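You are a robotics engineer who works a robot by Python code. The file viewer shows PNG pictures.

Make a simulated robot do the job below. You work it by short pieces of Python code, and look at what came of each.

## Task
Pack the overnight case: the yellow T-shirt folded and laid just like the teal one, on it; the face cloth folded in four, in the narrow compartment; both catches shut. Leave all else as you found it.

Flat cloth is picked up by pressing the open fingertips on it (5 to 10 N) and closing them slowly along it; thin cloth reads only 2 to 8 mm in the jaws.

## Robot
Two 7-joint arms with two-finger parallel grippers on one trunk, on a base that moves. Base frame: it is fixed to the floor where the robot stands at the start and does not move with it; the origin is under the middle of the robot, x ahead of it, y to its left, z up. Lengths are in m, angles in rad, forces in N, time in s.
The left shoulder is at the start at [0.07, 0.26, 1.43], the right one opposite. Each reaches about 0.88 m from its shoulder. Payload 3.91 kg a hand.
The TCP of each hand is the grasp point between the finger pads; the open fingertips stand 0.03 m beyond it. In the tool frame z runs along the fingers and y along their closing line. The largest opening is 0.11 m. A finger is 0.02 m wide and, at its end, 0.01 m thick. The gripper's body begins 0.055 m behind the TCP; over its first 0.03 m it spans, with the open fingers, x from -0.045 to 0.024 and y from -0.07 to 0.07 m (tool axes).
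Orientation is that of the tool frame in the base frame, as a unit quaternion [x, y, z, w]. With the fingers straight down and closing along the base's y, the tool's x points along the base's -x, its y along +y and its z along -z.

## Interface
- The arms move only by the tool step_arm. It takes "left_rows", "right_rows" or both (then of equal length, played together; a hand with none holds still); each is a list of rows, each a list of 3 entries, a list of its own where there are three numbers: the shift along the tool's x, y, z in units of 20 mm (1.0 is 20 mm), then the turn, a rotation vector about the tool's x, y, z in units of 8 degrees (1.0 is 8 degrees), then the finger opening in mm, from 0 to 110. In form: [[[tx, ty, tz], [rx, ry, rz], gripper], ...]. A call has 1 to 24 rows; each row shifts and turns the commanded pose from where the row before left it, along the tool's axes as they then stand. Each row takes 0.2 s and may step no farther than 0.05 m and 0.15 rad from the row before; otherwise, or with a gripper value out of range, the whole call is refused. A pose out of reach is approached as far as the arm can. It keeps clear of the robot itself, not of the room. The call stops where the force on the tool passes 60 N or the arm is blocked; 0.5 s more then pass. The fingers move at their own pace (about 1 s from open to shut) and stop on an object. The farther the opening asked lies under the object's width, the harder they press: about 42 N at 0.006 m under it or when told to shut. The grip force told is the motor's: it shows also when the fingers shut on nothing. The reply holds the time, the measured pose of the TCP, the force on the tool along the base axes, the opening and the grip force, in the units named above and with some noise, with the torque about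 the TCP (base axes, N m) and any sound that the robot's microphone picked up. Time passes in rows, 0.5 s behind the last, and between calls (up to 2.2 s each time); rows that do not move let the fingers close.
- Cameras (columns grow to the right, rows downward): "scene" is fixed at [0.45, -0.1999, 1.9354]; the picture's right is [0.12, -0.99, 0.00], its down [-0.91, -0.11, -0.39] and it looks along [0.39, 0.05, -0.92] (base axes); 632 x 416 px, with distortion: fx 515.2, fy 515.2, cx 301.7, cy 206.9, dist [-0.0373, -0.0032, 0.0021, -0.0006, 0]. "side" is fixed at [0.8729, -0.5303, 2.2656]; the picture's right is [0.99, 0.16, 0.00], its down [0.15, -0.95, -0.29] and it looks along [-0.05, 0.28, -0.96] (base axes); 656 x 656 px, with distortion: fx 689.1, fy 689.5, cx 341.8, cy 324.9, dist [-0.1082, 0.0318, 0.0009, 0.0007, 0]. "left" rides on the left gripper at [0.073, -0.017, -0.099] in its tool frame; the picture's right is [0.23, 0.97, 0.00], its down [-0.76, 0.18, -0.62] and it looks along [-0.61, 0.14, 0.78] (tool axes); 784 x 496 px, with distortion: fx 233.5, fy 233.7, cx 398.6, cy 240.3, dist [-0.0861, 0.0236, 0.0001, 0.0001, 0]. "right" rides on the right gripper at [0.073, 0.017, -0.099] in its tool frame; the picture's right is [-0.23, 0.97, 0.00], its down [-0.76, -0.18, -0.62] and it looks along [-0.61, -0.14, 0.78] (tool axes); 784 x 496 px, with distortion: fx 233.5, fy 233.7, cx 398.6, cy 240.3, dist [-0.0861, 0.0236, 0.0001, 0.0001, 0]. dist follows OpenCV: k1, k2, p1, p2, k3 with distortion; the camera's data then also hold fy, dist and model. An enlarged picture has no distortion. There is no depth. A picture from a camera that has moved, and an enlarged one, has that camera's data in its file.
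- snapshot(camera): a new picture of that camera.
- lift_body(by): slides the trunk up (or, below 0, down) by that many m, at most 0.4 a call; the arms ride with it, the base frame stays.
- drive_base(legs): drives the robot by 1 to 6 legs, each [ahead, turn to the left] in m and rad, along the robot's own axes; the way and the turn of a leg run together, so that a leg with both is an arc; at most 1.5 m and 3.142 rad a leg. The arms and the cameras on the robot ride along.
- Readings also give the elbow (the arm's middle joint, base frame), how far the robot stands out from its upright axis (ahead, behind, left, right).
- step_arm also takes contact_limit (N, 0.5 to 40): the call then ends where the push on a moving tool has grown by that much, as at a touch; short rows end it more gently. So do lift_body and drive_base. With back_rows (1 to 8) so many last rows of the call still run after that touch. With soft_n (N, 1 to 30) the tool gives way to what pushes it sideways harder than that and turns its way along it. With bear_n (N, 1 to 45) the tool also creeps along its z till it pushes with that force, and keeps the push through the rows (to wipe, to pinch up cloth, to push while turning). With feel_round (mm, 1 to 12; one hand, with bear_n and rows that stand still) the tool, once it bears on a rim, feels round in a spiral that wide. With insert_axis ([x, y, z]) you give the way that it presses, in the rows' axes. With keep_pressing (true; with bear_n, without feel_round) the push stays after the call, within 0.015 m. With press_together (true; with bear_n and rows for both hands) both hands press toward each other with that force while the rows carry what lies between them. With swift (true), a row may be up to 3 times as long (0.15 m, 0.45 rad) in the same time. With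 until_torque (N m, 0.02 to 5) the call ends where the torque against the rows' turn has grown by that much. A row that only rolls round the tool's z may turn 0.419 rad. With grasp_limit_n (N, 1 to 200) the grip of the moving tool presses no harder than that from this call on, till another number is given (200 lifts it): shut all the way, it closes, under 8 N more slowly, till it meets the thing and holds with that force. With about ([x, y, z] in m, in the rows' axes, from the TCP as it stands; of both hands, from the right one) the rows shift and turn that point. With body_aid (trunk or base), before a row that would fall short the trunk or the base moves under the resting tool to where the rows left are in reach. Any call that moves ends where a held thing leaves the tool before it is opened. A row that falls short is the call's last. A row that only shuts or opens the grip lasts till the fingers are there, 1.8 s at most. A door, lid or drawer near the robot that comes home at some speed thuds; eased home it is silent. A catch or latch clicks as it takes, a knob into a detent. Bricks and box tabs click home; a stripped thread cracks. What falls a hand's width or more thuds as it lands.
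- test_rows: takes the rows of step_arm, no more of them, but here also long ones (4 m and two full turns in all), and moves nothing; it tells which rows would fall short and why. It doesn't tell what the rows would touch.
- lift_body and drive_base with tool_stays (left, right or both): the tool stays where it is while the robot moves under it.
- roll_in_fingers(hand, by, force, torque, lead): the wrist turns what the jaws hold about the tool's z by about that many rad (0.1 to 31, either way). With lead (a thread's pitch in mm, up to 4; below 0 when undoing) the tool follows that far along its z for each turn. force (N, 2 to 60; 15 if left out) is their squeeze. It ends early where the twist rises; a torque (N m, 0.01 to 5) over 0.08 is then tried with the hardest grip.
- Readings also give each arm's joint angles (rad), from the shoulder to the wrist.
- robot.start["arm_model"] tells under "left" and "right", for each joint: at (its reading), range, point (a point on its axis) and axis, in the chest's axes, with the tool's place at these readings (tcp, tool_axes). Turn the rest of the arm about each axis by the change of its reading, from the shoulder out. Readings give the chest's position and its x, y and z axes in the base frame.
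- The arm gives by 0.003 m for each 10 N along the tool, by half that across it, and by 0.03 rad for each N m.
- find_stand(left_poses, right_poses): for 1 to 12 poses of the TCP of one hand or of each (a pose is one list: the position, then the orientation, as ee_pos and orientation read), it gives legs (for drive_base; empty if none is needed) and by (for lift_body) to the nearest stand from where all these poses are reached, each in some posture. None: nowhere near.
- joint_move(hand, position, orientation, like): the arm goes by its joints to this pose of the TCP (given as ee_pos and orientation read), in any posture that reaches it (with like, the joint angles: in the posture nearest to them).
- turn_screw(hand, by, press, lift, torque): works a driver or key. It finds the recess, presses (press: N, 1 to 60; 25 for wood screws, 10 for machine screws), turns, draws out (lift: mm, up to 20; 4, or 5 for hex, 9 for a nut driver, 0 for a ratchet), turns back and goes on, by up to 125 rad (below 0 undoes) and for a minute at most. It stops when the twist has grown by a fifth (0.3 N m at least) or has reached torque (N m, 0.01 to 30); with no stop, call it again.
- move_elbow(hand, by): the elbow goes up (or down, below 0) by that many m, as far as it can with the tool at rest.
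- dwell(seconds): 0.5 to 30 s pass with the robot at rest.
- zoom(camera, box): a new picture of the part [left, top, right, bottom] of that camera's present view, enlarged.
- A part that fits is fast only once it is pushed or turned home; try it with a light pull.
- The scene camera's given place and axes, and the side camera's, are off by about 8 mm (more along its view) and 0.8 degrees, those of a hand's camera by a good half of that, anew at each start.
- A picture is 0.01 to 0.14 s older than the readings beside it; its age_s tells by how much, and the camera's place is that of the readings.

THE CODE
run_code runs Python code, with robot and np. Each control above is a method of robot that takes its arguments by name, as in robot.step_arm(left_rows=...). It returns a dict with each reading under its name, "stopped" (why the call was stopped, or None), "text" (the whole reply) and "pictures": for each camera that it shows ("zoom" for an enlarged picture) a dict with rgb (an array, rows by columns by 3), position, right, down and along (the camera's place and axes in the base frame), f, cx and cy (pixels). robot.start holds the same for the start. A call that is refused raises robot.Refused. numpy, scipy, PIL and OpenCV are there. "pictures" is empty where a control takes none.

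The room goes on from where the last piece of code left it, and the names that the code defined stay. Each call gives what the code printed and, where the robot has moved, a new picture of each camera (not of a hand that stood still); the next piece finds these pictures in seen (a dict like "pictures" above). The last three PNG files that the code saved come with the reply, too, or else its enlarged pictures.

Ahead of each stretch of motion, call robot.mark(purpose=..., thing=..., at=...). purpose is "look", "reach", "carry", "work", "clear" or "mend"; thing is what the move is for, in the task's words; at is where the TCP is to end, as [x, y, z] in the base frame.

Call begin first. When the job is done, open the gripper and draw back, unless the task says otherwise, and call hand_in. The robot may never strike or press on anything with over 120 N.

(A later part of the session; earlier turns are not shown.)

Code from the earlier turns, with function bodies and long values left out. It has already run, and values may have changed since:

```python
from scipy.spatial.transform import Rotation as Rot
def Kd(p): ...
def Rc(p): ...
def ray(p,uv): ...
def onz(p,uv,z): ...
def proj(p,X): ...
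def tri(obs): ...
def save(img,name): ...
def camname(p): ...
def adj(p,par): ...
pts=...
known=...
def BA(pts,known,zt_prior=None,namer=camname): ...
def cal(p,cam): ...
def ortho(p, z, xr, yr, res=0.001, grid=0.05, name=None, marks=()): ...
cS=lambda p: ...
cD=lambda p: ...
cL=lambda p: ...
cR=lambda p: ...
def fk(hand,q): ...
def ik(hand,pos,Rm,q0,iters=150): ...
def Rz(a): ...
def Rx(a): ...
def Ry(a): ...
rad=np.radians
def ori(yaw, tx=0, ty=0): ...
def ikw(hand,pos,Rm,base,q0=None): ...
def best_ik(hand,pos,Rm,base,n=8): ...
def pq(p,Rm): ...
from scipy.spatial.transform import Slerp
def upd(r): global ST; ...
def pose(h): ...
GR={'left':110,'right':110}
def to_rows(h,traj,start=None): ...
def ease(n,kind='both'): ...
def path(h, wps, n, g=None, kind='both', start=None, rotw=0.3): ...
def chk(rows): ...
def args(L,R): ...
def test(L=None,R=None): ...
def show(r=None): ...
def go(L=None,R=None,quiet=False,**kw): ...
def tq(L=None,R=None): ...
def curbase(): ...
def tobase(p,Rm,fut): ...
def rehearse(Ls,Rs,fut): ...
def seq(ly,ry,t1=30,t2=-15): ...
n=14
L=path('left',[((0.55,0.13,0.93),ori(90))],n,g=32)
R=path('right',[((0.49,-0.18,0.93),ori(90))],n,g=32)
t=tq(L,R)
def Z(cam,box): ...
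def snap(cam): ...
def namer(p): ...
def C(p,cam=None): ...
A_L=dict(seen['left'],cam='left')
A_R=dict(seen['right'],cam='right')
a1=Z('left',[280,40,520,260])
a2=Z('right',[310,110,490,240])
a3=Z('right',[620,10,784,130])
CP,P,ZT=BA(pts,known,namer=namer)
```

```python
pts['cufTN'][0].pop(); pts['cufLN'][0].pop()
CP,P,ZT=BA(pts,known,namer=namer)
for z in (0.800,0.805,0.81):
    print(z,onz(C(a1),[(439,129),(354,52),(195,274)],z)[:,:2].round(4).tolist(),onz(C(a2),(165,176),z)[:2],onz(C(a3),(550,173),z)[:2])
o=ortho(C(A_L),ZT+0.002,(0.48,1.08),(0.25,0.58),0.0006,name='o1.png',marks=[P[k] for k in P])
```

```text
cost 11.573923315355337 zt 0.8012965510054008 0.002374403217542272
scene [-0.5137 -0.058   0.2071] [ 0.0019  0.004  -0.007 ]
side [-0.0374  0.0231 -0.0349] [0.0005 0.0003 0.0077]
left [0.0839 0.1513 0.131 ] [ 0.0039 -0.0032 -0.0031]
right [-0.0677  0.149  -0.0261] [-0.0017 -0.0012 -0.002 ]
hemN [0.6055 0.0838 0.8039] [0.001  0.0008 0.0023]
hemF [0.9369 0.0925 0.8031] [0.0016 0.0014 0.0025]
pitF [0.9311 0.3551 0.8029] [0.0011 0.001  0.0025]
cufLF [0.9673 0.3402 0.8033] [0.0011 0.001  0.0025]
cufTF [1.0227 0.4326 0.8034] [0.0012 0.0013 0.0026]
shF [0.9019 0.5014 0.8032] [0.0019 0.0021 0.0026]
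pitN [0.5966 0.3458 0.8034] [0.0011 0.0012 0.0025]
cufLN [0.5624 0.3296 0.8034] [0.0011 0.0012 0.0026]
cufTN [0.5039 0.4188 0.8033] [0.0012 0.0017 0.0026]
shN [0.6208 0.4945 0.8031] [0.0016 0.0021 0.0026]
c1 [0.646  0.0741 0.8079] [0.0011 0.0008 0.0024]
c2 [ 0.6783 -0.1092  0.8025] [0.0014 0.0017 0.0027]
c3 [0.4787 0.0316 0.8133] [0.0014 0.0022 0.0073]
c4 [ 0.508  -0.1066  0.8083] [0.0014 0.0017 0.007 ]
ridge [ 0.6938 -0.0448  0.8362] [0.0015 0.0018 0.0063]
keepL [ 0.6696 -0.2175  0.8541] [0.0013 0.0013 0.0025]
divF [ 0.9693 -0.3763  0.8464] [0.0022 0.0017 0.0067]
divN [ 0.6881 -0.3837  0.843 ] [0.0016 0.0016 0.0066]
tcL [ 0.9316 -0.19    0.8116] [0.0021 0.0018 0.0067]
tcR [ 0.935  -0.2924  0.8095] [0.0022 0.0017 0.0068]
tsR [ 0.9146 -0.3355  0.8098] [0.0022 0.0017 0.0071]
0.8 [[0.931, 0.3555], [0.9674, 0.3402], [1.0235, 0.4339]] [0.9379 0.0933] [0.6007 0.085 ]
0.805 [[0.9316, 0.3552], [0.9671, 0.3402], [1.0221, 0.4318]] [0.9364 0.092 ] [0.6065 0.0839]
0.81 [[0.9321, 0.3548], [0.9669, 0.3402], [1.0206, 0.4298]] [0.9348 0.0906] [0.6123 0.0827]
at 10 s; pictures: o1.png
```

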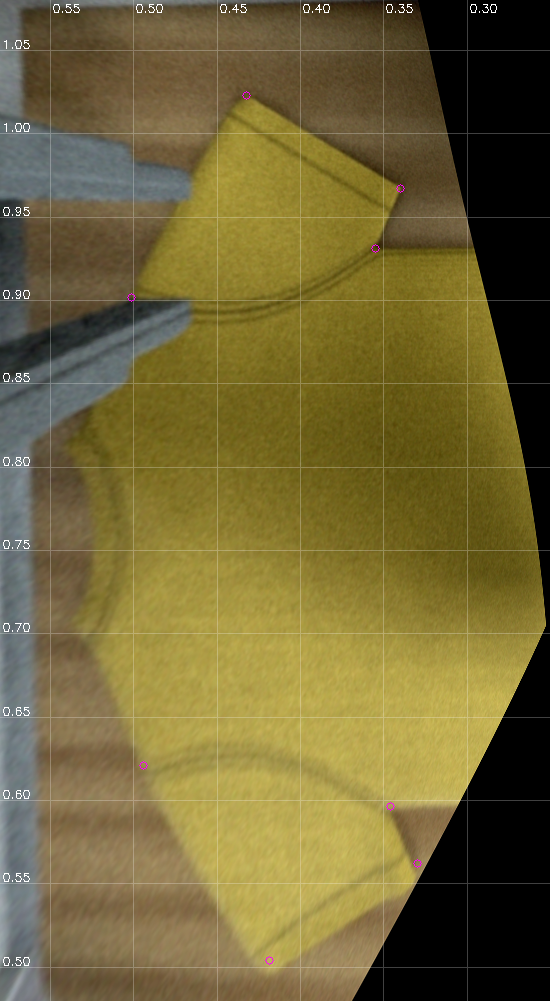

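```python
O=(P['hemN']+P['hemF'])[:2]/2; TH=rad(1.5)
U=np.array([np.cos(TH),np.sin(TH)]); Sx=np.array([-np.sin(TH),np.cos(TH)])
def us(u,s,z): return np.r_[O+u*U+s*Sx,z]
def tous(p): d=np.array(p)[...,:2]-O; return np.stack([d@U,d@Sx],-1)
print({k:tous(P[k]).round(4).tolist() for k in list(P)[:10]})
Y=91.5
def hold(h,n,g=None):
    p,R=pose(h); return [(p,R,GR[h] if g is None else g)]*n
n=8
L=path('left',[(us(0.222,0.318,0.865),ori(Y)),(us(0.224,0.318,0.842),ori(Y))],n,g=32)
R=path('right',[(us(0.142,0.018,0.865),ori(Y)),(us(0.1437,0.018,0.842),ori(Y))],n,g=32)
t=tq(L,R); print(t)
if t.startswith('every'):
    robot.mark(purpose='reach',thing='yellow T-shirt',at=[float(x) for x in us(0.224,0.318,0.833)])
    go(L,R)
    go(hold('left',6),hold('right',6),bear_n=7)
    b1=Z('left',[290,120,490,280]); b2=Z('right',[300,120,500,280])
```

```text
{'hemN': [-0.1658, -0.0], 'hemF': [0.1658, 0.0], 'pitF': [0.1668, 0.2627], 'cufLF': [0.2027, 0.2469], 'cufTF': [0.2605, 0.3378], 'shF': [0.1414, 0.4097], 'pitN': [-0.1678, 0.2621], 'cufLN': [-0.2024, 0.2468], 'cufTN': [-0.2586, 0.3375], 'shN': [-0.1397, 0.4101]}
every row is in reach
t 12.2 stopped None base [0.3902, 0.2897, -0.0] chest z 1.4299
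  left [0.9865, 0.4125, 0.842] z [-0.  0. -1.] y [-1.   -0.02  0.  ] F [-0.5, -0.2, 0.1] w 0.032 gf 0.1 elb [0.707, 0.477, 1.149] q [0.634, -0.178, -0.178, 0.634, 0.133, -1.288, 1.716]
  right [0.9144, 0.1102, 0.8422] z [ 0.  0. -1.] y [-1.   -0.02 -0.  ] F [0.0, 0.3, 0.1] w 0.0324 gf 0.0 elb [0.62, 0.041, 1.085] q [0.349, -0.019, -0.141, 1.155, -0.396, -1.494, -1.061]
  > left joints allow a turn about the tool's z of: [5.585, -1.222]
  > right joints allow a turn about the tool's z of: [2.443, -4.189]
t 13.9 stopped None base [0.3901, 0.2897, -0.0] chest z 1.43
  left [0.987, 0.4124, 0.8326] z [ 0.  0. -1.] y [-1.   -0.03 -0.  ] F [-0.2, 1.1, 6.1] w 0.032 gf 0.0 elb [0.715, 0.475, 1.157] q [0.667, -0.183, -0.166, 0.534, 0.122, -1.22, 1.723]
  right [0.9143, 0.11, 0.8323] z [ 0. -0. -1.] y [-1.   -0.02 -0.  ] F [0.1, 0.3, 7.0] w 0.0324 gf 0.0 elb [0.624, 0.039, 1.087] q [0.36, -0.012, -0.159, 1.105, -0.386, -1.454, -1.058]
  > left joints allow a turn about the tool's z of: [5.411, -1.745]
  > right joints allow a turn about the tool's z of: [2.094, -4.189]
at 14 s; pictures: scene, right, left, side, 057_zoom.png, 058_zoom.png
```

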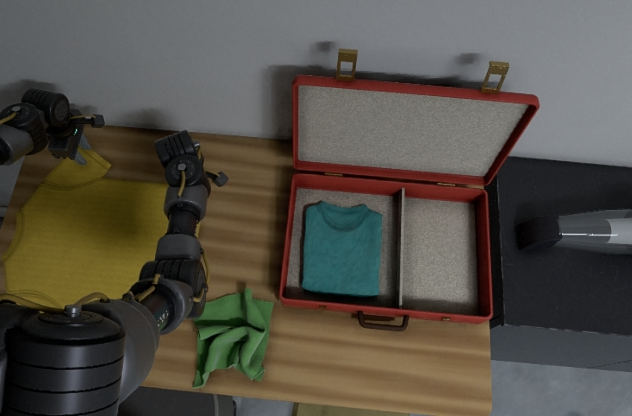

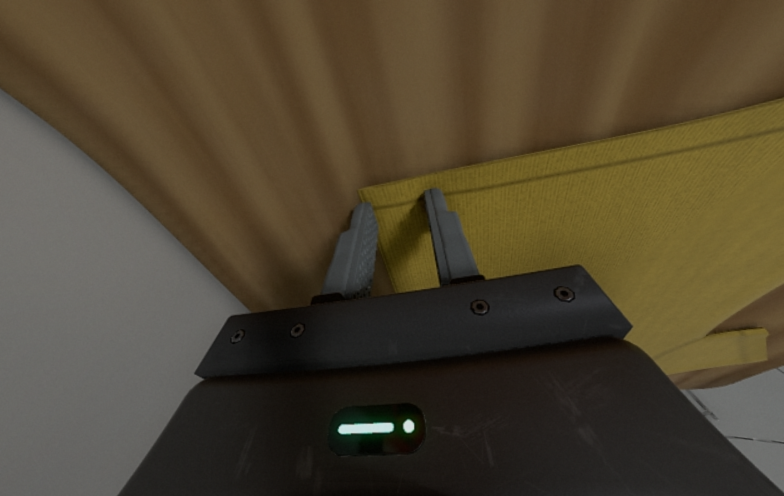

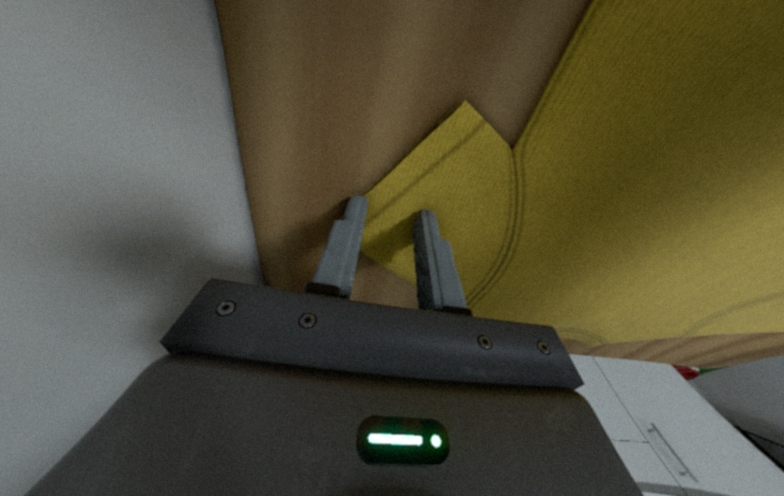

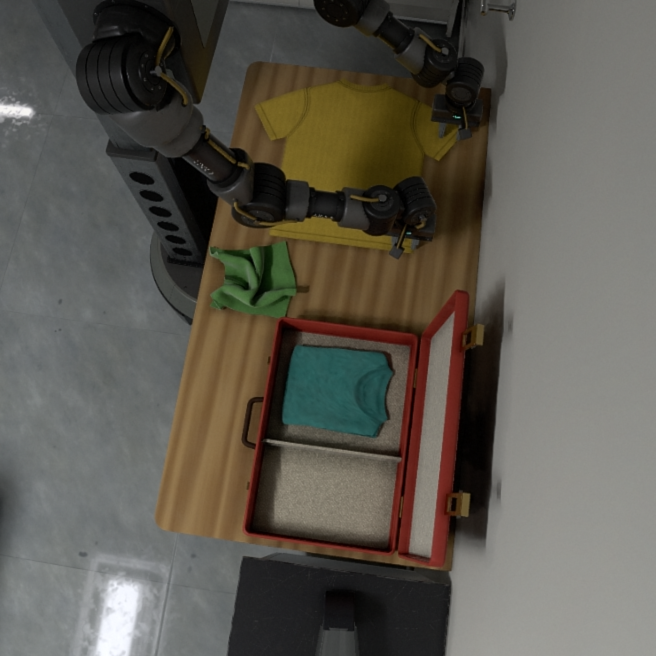

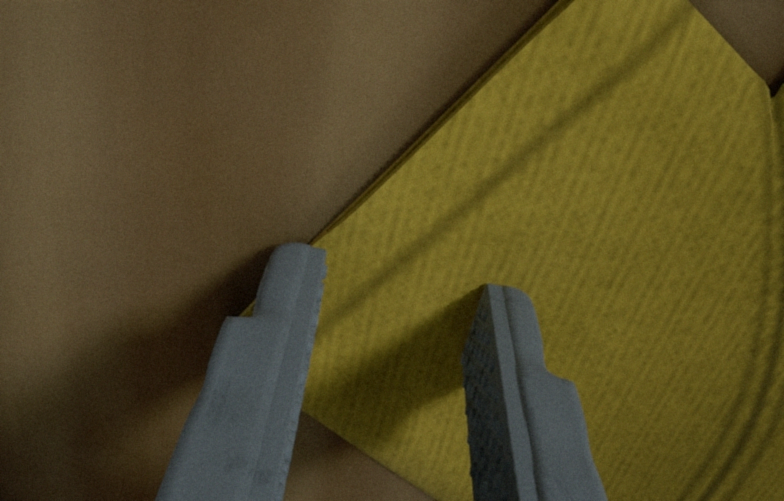

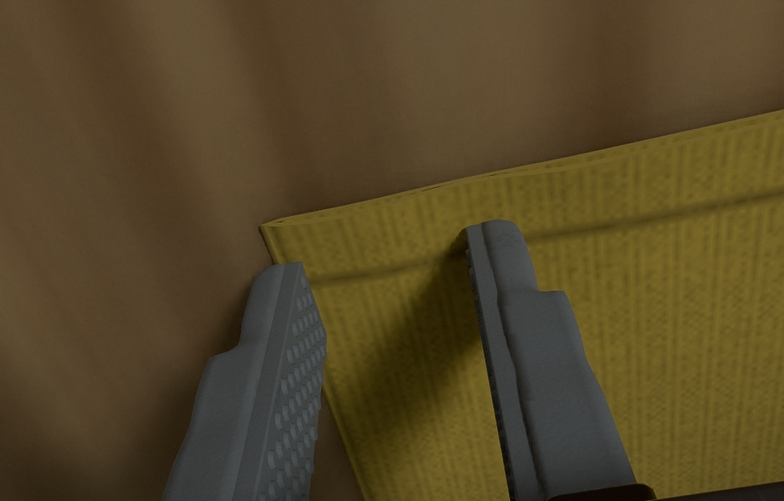

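```python
def pinch(h,gs,dirv,frac=0.5,gmin=5):
    p,R=pose(h); g0=GR[h]; d=np.r_[np.array(dirv,float)[:2],0]
    return [(p+d*frac*(g0-max(g,gmin))/1000,R,g) for g in gs]
gs=[28,24,20,16,12,8,0,0]
robot.mark(purpose='work',thing='yellow T-shirt',at=[float(x) for x in us(0.21,0.318,0.833)])
go(pinch('left',gs,-U),pinch('right',gs,-U),bear_n=7)
b1=Z('left',[290,120,490,280]); b2=Z('right',[300,120,500,280])
```

```text
t 16.1 stopped None base [0.3902, 0.2897, -0.0] chest z 1.4299
  left [0.9742, 0.4116, 0.8327] z [ 0.   -0.01 -1.  ] y [-1.   -0.03 -0.  ] F [1.3, -0.4, 5.5] w 0.003 gf 41.9 elb [0.693, 0.477, 1.138] q [0.586, -0.178, -0.178, 0.682, 0.148, -1.285, 1.709]
  right [0.902, 0.1101, 0.8323] z [ 0. -0. -1.] y [-1.   -0.02 -0.  ] F [1.9, 0.4, 8.5] w 0.0036 gf 41.9 elb [0.61, 0.038, 1.08] q [0.319, -0.009, -0.159, 1.168, -0.394, -1.473, -1.049]
  > left joints allow a turn about the tool's z of: [5.76, -0.698]
  > right joints allow a turn about the tool's z of: [2.094, -4.189]
at 16 s; pictures: scene, right, left, side, 061_zoom.png, 062_zoom.png
```

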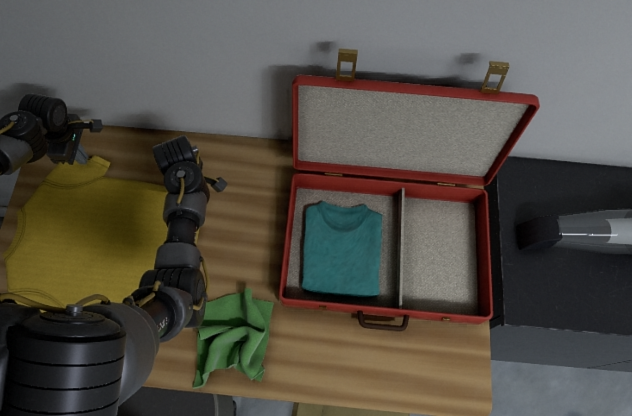

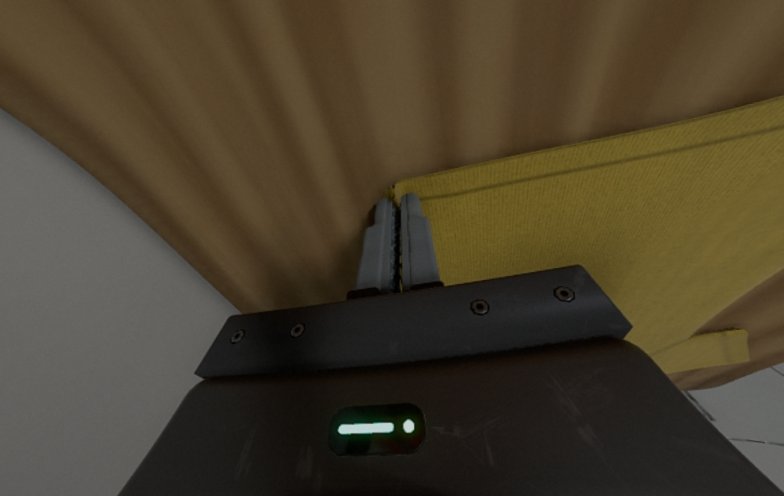

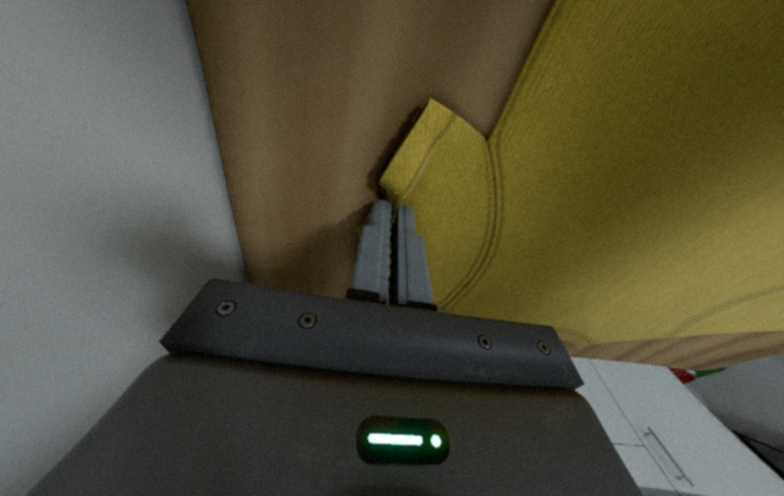

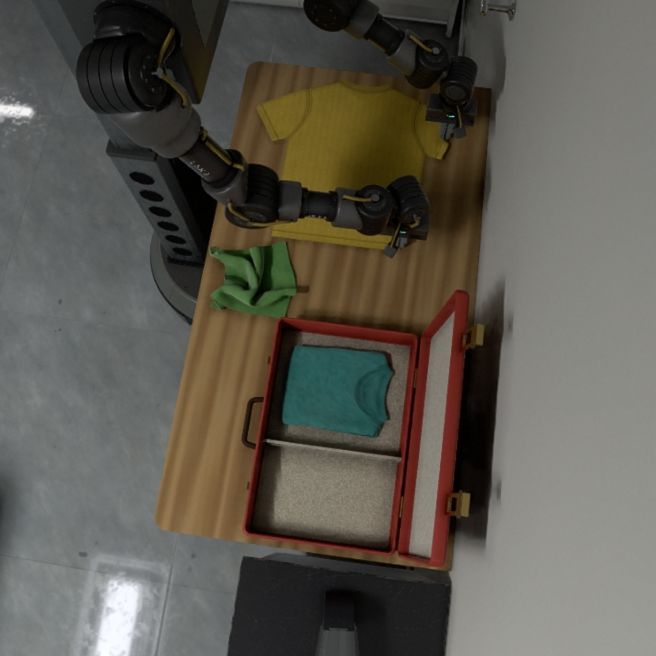

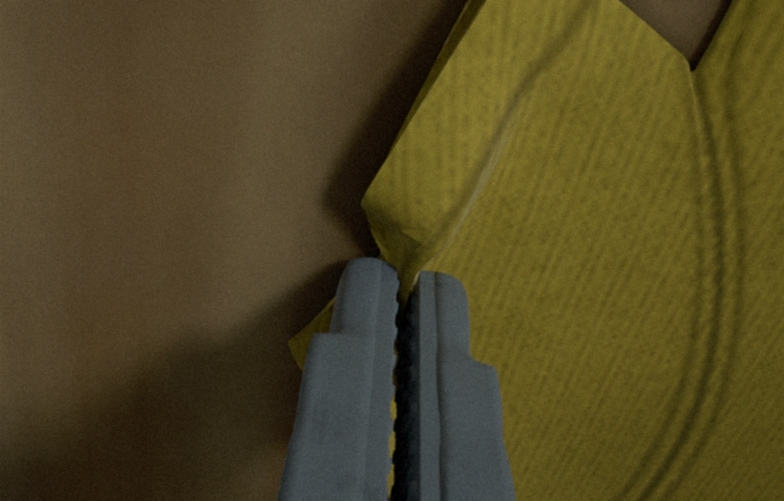

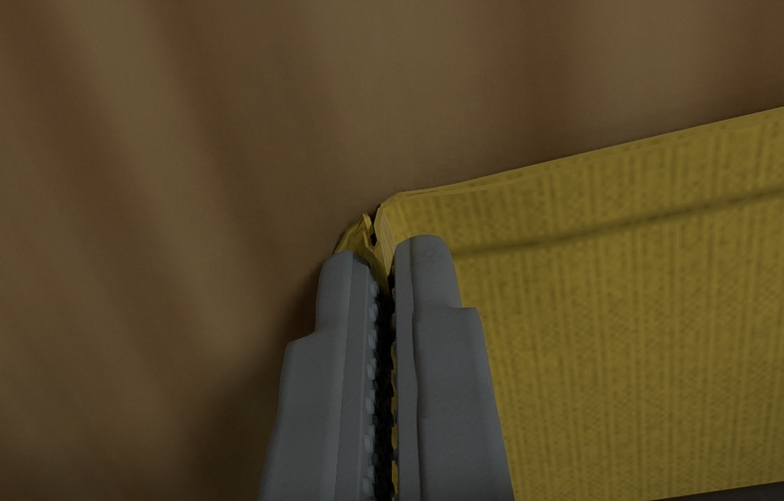

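```python
import io, contextlib
with contextlib.redirect_stdout(io.StringIO()):
    CP,P,ZT=BA(pts,known,zt_prior=0.800,namer=namer)
ZT=0.800
zs=Z('side',[230,50,500,290])
o=ortho(C(zs),0.802,(0.45,1.08),(0.0,0.60),0.0007,name='o1.png',marks=[P[k] for k in list(P)[:10]])
o=ortho(C(snap('right')),0.802,(0.45,1.08),(0.0,0.45),0.0007,name='o2.png',marks=[P[k] for k in list(P)[:10]])
```

```text
at 16 s; pictures: o1.png, o2.png
```

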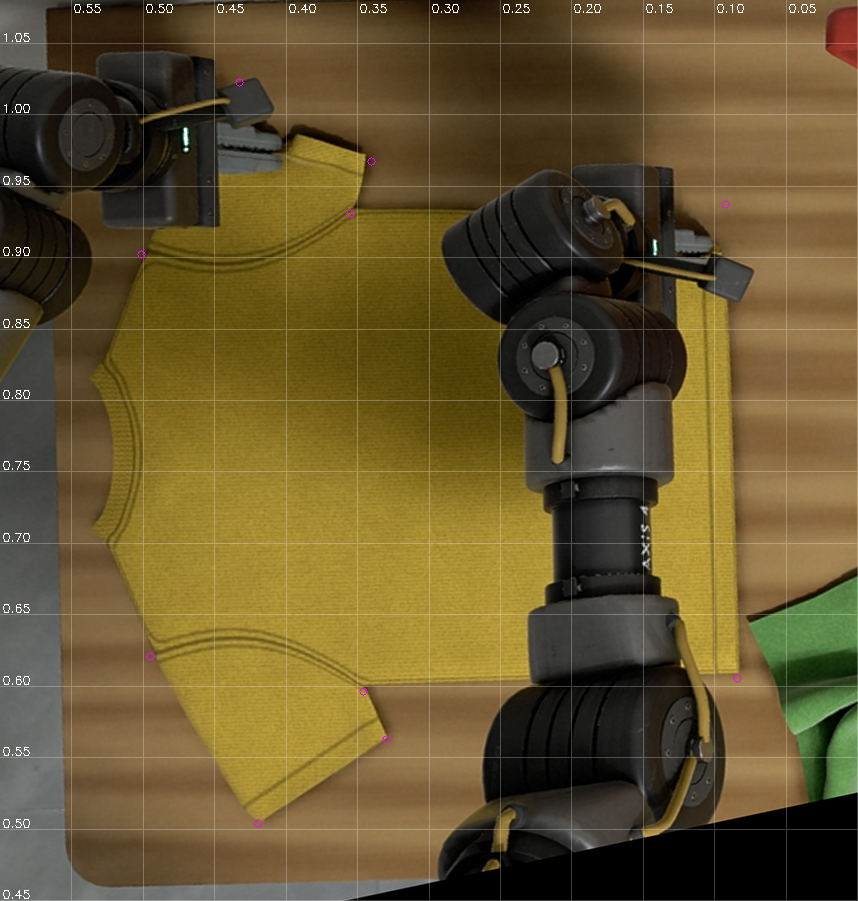

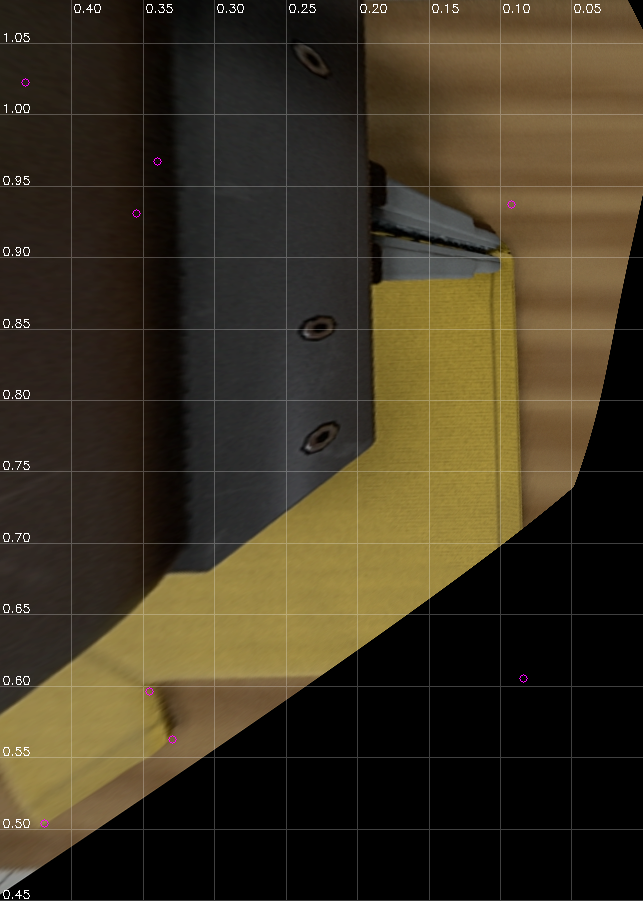

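```python
O=O+[0.0035,0]
def tip(h):
    p,R=pose(h); return p+0.03*R[:,2]
def fromtip(t,R): return np.array(t,float)-0.03*R[:,2]
def arc(h,end,H,n,Rend,t0=0.3,g=0):
    a=tip(h); R0=pose(h)[1]; end=np.array(end,float); out=[]
    sl=Slerp([0,1],Rot.from_matrix([R0,Rend]))
    for t in ease(n):
        ph=np.pi*t; w=(1-np.cos(ph))/2
        w=0.75*w+0.25*t
        p=a+(end-a)*w; p[2]+=H*np.sin(ph)
        R=sl(np.clip((t-t0)/(1-t0),0,1)).as_matrix()
        out.append((fromtip(p,R),R,g))
    return out
uL,sL=tous(tip('left')); uR,sR=tous(tip('right')); print(uL,sL,uR,sR)
m=0.091; n=18
Re=ori(Y,33)
L=arc('left',us(2*m-uL,sL,0.815),0.092,n,Re); R=arc('right',us(2*m-uR,sR,0.816),0.028,n,Re)
t=tq(L,R); print(t,chk(to_rows('left',L)))
if t.startswith('every'):
    robot.mark(purpose='work',thing='yellow T-shirt',at=[float(x) for x in L[-1][0]])
    go(L,R)
    zs=Z('side',[230,50,500,290]); b1=Z('left',[200,0,640,300]); b2=Z('right',[240,80,560,300])
```

```text
0.20797945231006226 0.31793178272347555 0.12795544140621898 0.01855135841770782
every row is in reach (np.float64(0.025), np.float64(0.057))
t 20.1 stopped None base [0.3902, 0.2897, -0.0] chest z 1.43
  left [0.7223, 0.406, 0.8371] z [ 0.54  0.   -0.84] y [-0.84 -0.02 -0.54] F [-0.4, -0.2, 1.3] w 0.0029 gf 42.0 elb [0.614, 0.67, 1.104] q [0.468, 0.4, -1.95, 1.728, 0.956, -1.272, 2.585]
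  right [0.81, 0.1073, 0.8386] z [ 0.54  0.   -0.84] y [-0.84 -0.03 -0.54] F [-1.2, -0.7, -1.0] w 0.0035 gf 41.6 elb [0.511, -0.114, 1.082] q [0.091, 0.457, -1.002, 1.695, 0.356, -1.035, -0.855]
  > left joints allow a turn about the tool's z of: [6.283, -1.571]
  > right joints allow a turn about the tool's z of: [2.269, -4.189]
at 20 s; pictures: scene, right, left, side, 068_zoom.png, 069_zoom.png, 070_zoom.png
```

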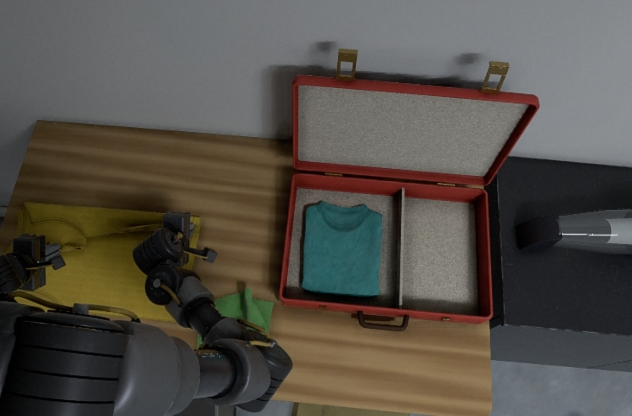

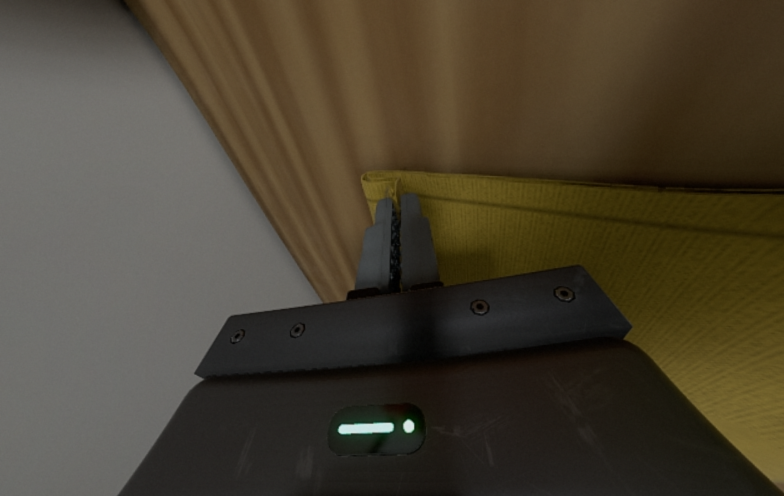

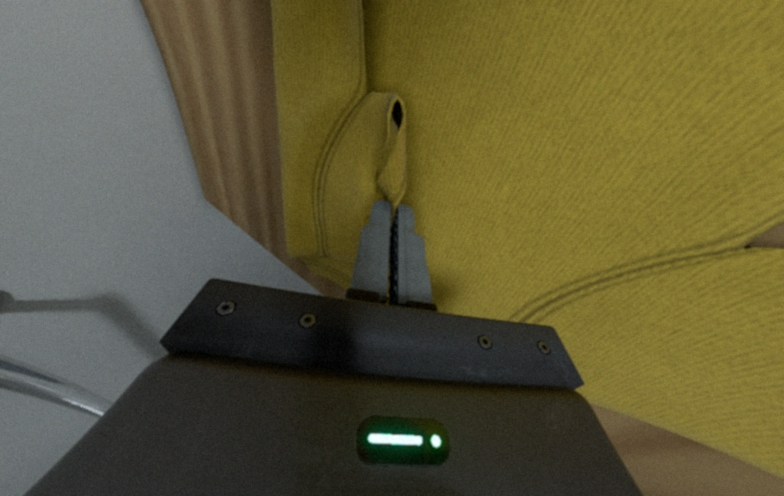

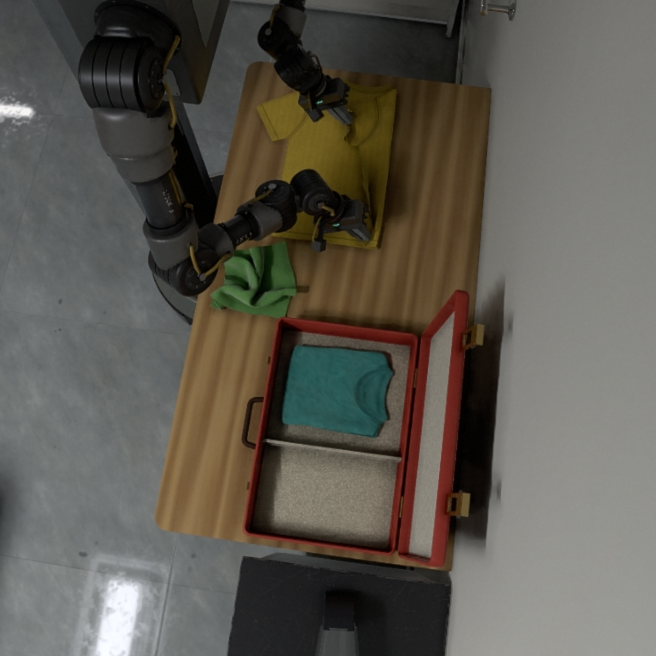

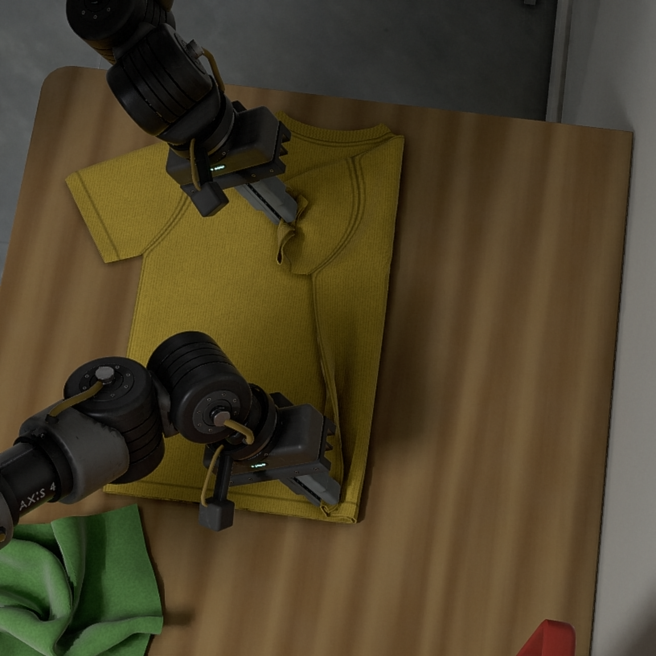

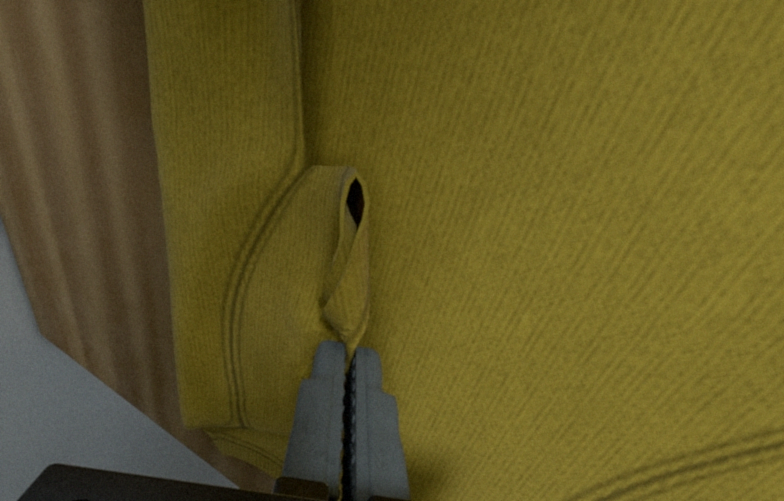

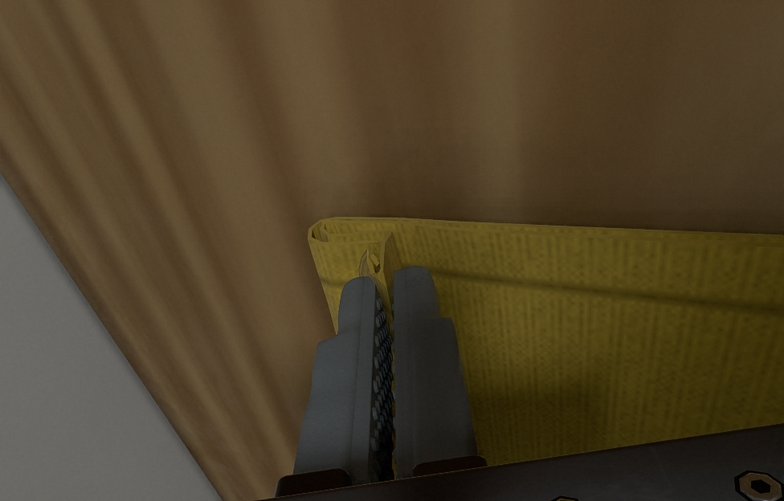

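```python
def omarks(z=0.803): return [us(u,s,z) for u in (-0.0885,0,0.0885) for s in (0,0.1,0.2,0.3,0.4)]
o=ortho(C(zs),0.805,(0.48,0.95),(0.03,0.58),0.0006,name='o1.png',marks=omarks())
```

```text
at 20 s; pictures: o1.png
```

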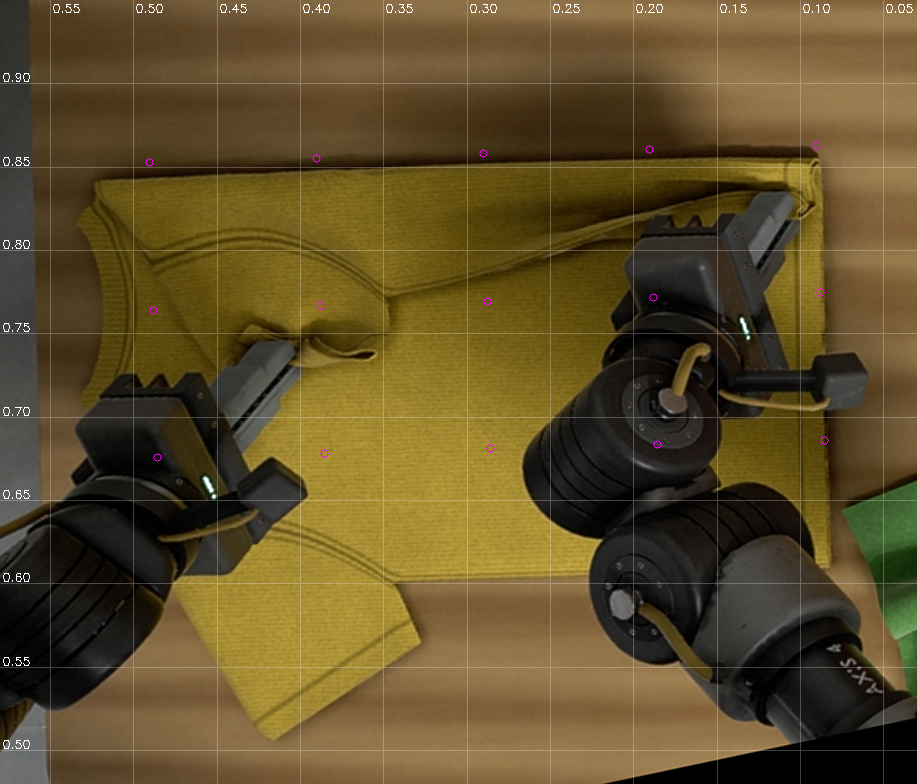

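```python
def low(p,R,g):
    t=np.array(p)+0.03*R[:,2]
    return min((t+sy*R[:,1]*(g/2000+0.008)+sx*R[:,0]*0.008)[2] for sy in(-1,1) for sx in(-1,1))
def atlow(t,R,g,zl):
    p=fromtip(t,R); p[2]+=zl-low(p,R,g); return (p,R,g)
def release_sweep(h,d,dist,n,Rend,zl,g=18):
    a=tip(h); R0=pose(h)[1]; sl=Slerp([0,1],Rot.from_matrix([R0,Rend])); d=np.r_[d,0]
    out=[atlow(a,R0,10,max(zl-0.002,low(*pose(h),3))),atlow(a,R0,g,zl-0.001)]
    for t in np.arange(1,n+1)/n:
        out.append(atlow(a+d*dist*t,sl(t).as_matrix(),g,zl))
    return out
print(low(*pose('left'),3),low(*pose('right'),3))
L=release_sweep('left',-U,0.06,7,ori(Y,3),0.809); R=release_sweep('right',-U,0.06,7,ori(Y,3),0.809)
n=10
L+=path('left',[(us(-0.13,0.318,0.875),ori(Y)),(us(-0.215,0.318,0.885),ori(Y))],n,g=32,start=L[-1][:2],kind='out')
R+=path('right',[(us(-0.05,0.018,0.875),ori(Y)),(us(-0.135,0.018,0.885),ori(Y))],n,g=32,start=R[-1][:2],kind='out')
t=tq(L,R); print(t,chk(to_rows('left',L)))
if t.startswith('every'):
    robot.mark(purpose='clear',thing='yellow T-shirt',at=[float(x) for x in L[-1][0]])
    go(L,R)
    zs=Z('side',[230,50,500,290])
    o=ortho(C(zs),0.805,(0.48,0.95),(0.03,0.58),0.0006,name='o1.png',marks=omarks())
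```

```text
0.8067026128384654 0.8081344976237644
every row is in reach (np.float64(0.023), np.float64(0.075))
t 24.7 stopped None base [0.3902, 0.2897, -0.0] chest z 1.4299
  left [0.5518, 0.4018, 0.8851] z [ 0. -0. -1.] y [-1.   -0.03 -0.  ] F [0.0, 0.1, 0.4] w 0.0319 gf 0.0 elb [0.389, 0.668, 1.077] q [-0.255, 0.384, -0.969, 2.122, 0.002, -1.66, 2.618]
  right [0.6395, 0.1032, 0.8845] z [ 0.  0. -1.] y [-1.   -0.03 -0.  ] F [-0.2, 0.2, 0.0] w 0.0314 gf 0.0 elb [0.342, 0.049, 1.07] q [-0.403, -0.047, -0.065, 2.079, -0.567, -1.696, -0.993]
  > left joints allow a turn about the tool's z of: [5.934, -0.524]
  > right joints allow a turn about the tool's z of: [4.363, -1.222]
at 25 s; pictures: scene, right, left, side, o1.png
```

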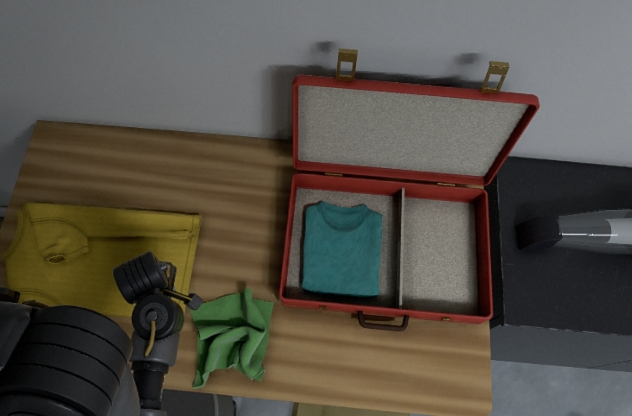

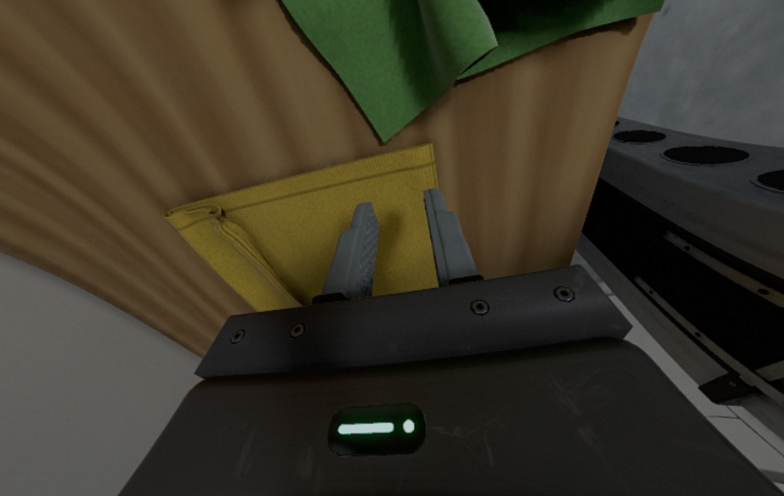

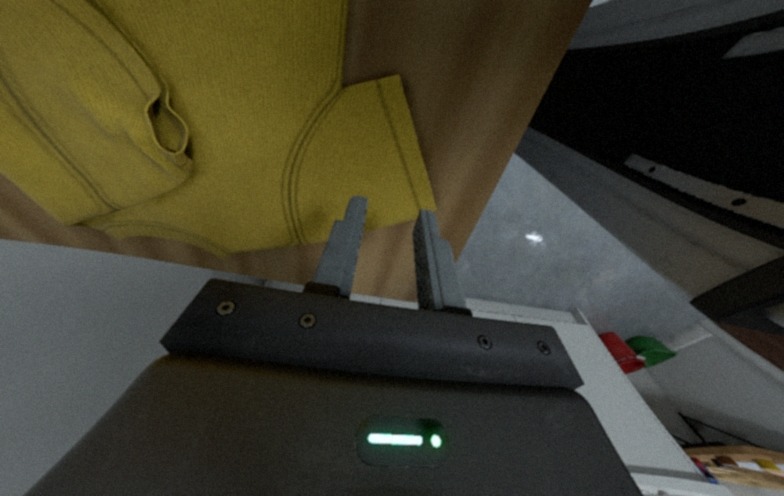

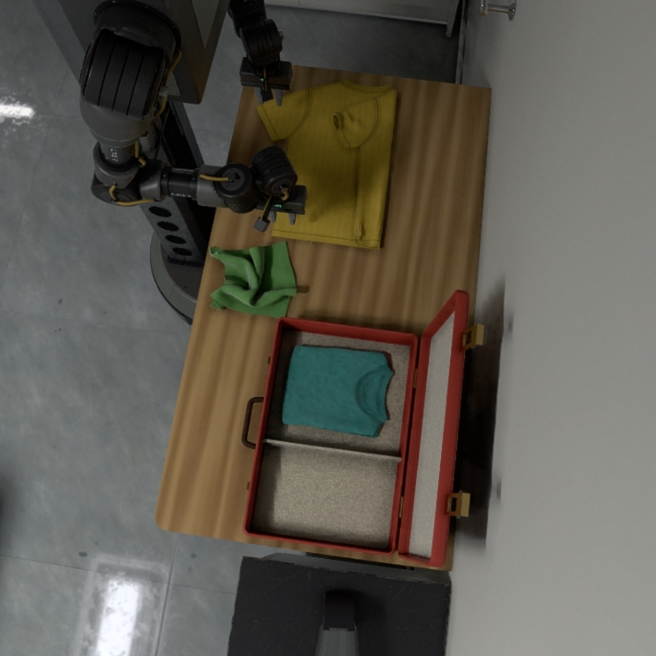

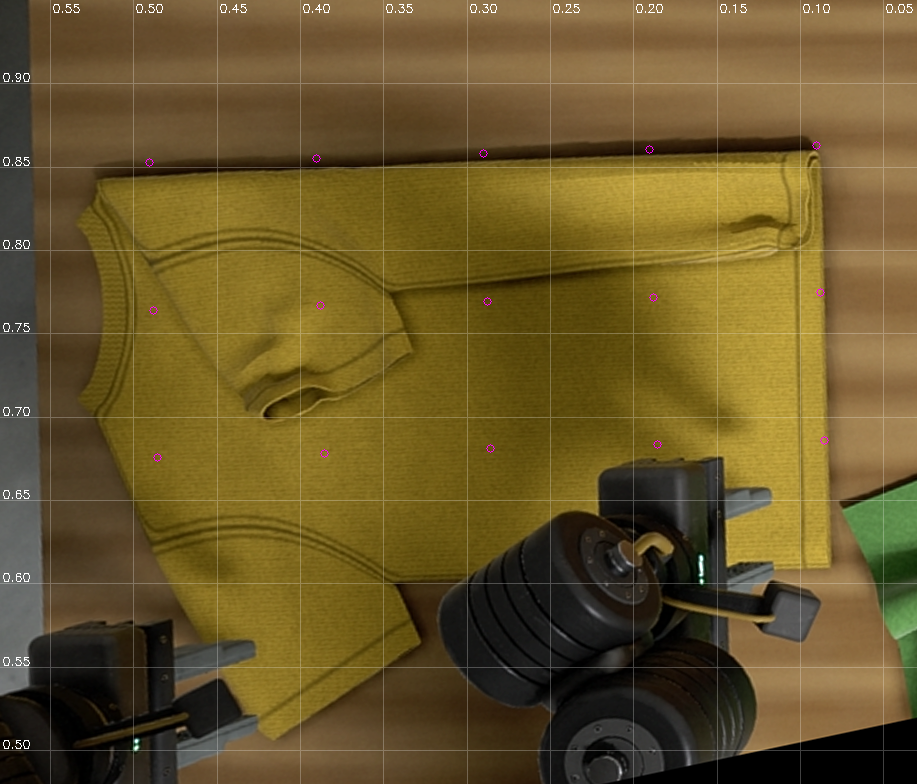

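```python
b1=Z('left',[40,20,300,240]); b2=Z('right',[140,160,340,320])
AL=snap('left'); AR=snap('right')
for k,p,uv in (('hemN',AR,(432,144)),('cufLN',AL,(400,75)),('pitN',AL,(342,88)),('cufTN',AL,(439,216))):
    X=onz(C(p),uv,0.8025); print(k,X,tous(X))
b3=Z('left',[300,50,500,250])
```

```text
hemN [0.6109 0.0828 0.8025] [-0.1639 -0.001 ]
cufLN [0.5648 0.329  0.8025] [-0.2035  0.2463]
pitN [0.6007 0.346  0.8025] [-0.1672  0.2623]
cufTN [0.5017 0.4253 0.8025] [-0.2641  0.3442]
at 25 s; pictures: 076_zoom.png, 077_zoom.png, 080_zoom.png
```

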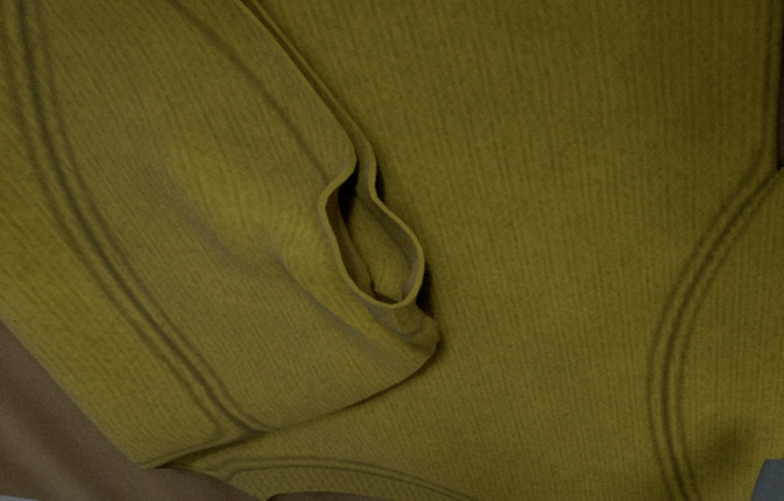

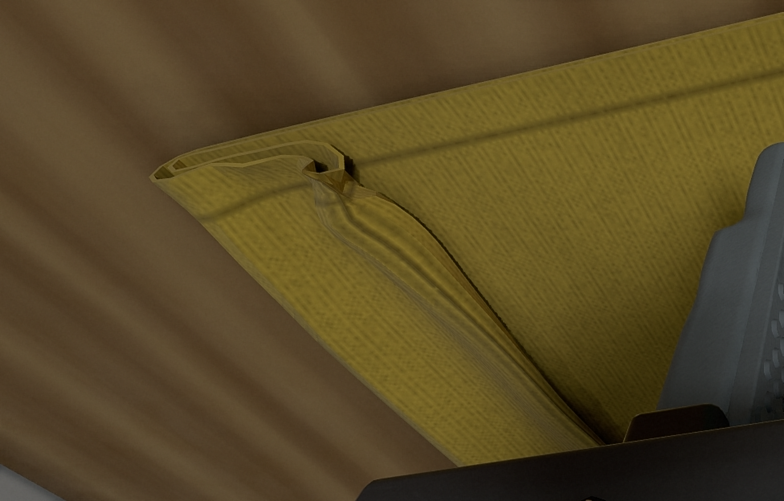

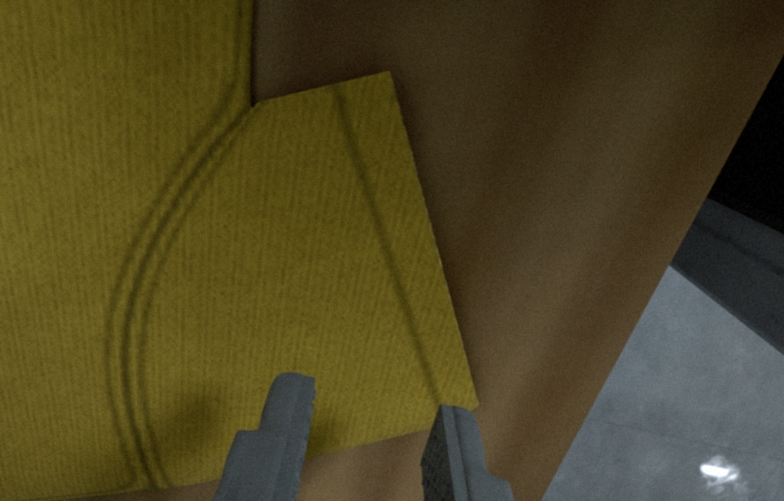

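```python
def pinch(h,gs,dirv,frac=0.5,gmin=4,pre=3):
    p,R=pose(h); g0=GR[h]; d=np.r_[np.array(dirv,float)[:2],0]
    lead=list(gs)+[gs[-1]]; gg=[g0]+list(gs)
    return [(p,R,g0)]*pre+[(p+d*frac*(g0-max(l,gmin))/1000,R,g) for l,g in zip(lead,gg)]
n=5
L=path('left',[(us(-0.226,0.318,0.8355),ori(Y))],n,g=28)
R=path('right',[(us(-0.144,0.018,0.8355),ori(Y))],n,g=28)
t=tq(L,R); print(t)
if t.startswith('every'):
    robot.mark(purpose='reach',thing='yellow T-shirt',at=[float(x) for x in L[-1][0]])
    go(L,R)
    gs=[24,20,16,12,8,0,0]
    robot.mark(purpose='work',thing='yellow T-shirt',at=[float(x) for x in us(-0.214,0.318,0.833)])
    go(pinch('left',gs,U),pinch('right',gs,U),bear_n=7)
    zs=Z('side',[230,50,500,290])
    o=ortho(C(zs),0.805,(0.48,0.95),(0.03,0.58),0.0006,name='o1.png',marks=omarks())
```

```text
every row is in reach
t 26.1 stopped None base [0.3902, 0.2897, -0.0] chest z 1.4299
  left [0.5404, 0.399, 0.8354] z [-0.    0.01 -1.  ] y [-1.   -0.03 -0.  ] F [-0.3, 0.1, 0.3] w 0.0278 gf 0.1 elb [0.4, 0.671, 1.076] q [-0.216, 0.398, -1.052, 1.958, 0.003, -1.513, 2.693]
  right [0.6299, 0.1023, 0.8356] z [-0. -0. -1.] y [-1.   -0.03  0.  ] F [0.0, 0.2, -0.1] w 0.0286 gf 0.0 elb [0.351, -0.004, 1.068] q [-0.379, 0.105, -0.204, 1.925, -0.562, -1.531, -0.808]
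  > left joints allow a turn about the tool's z of: [6.283, -1.396]
  > right joints allow a turn about the tool's z of: [5.236, -2.793]
t 28.7 stopped None base [0.3902, 0.2897, -0.0] chest z 1.4299
  left [0.5521, 0.3992, 0.8327] z [-0. -0. -1.] y [-1.   -0.03  0.  ] F [-0.6, 0.1, 6.2] w 0.002 gf 41.5 elb [0.392, 0.66, 1.074] q [-0.243, 0.361, -0.969, 1.939, -0.009, -1.51, 2.621]
  right [0.6414, 0.1028, 0.8325] z [-0. -0. -1.] y [-1.   -0.03  0.  ] F [-1.1, -0.1, 6.7] w 0.0017 gf 41.9 elb [0.362, -0.002, 1.065] q [-0.347, 0.098, -0.201, 1.894, -0.564, -1.532, -0.813]
  > left joints allow a turn about the tool's z of: [6.283, -1.571]
  > right joints allow a turn about the tool's z of: [5.236, -2.793]
at 29 s; pictures: scene, right, left, side, o1.png
```

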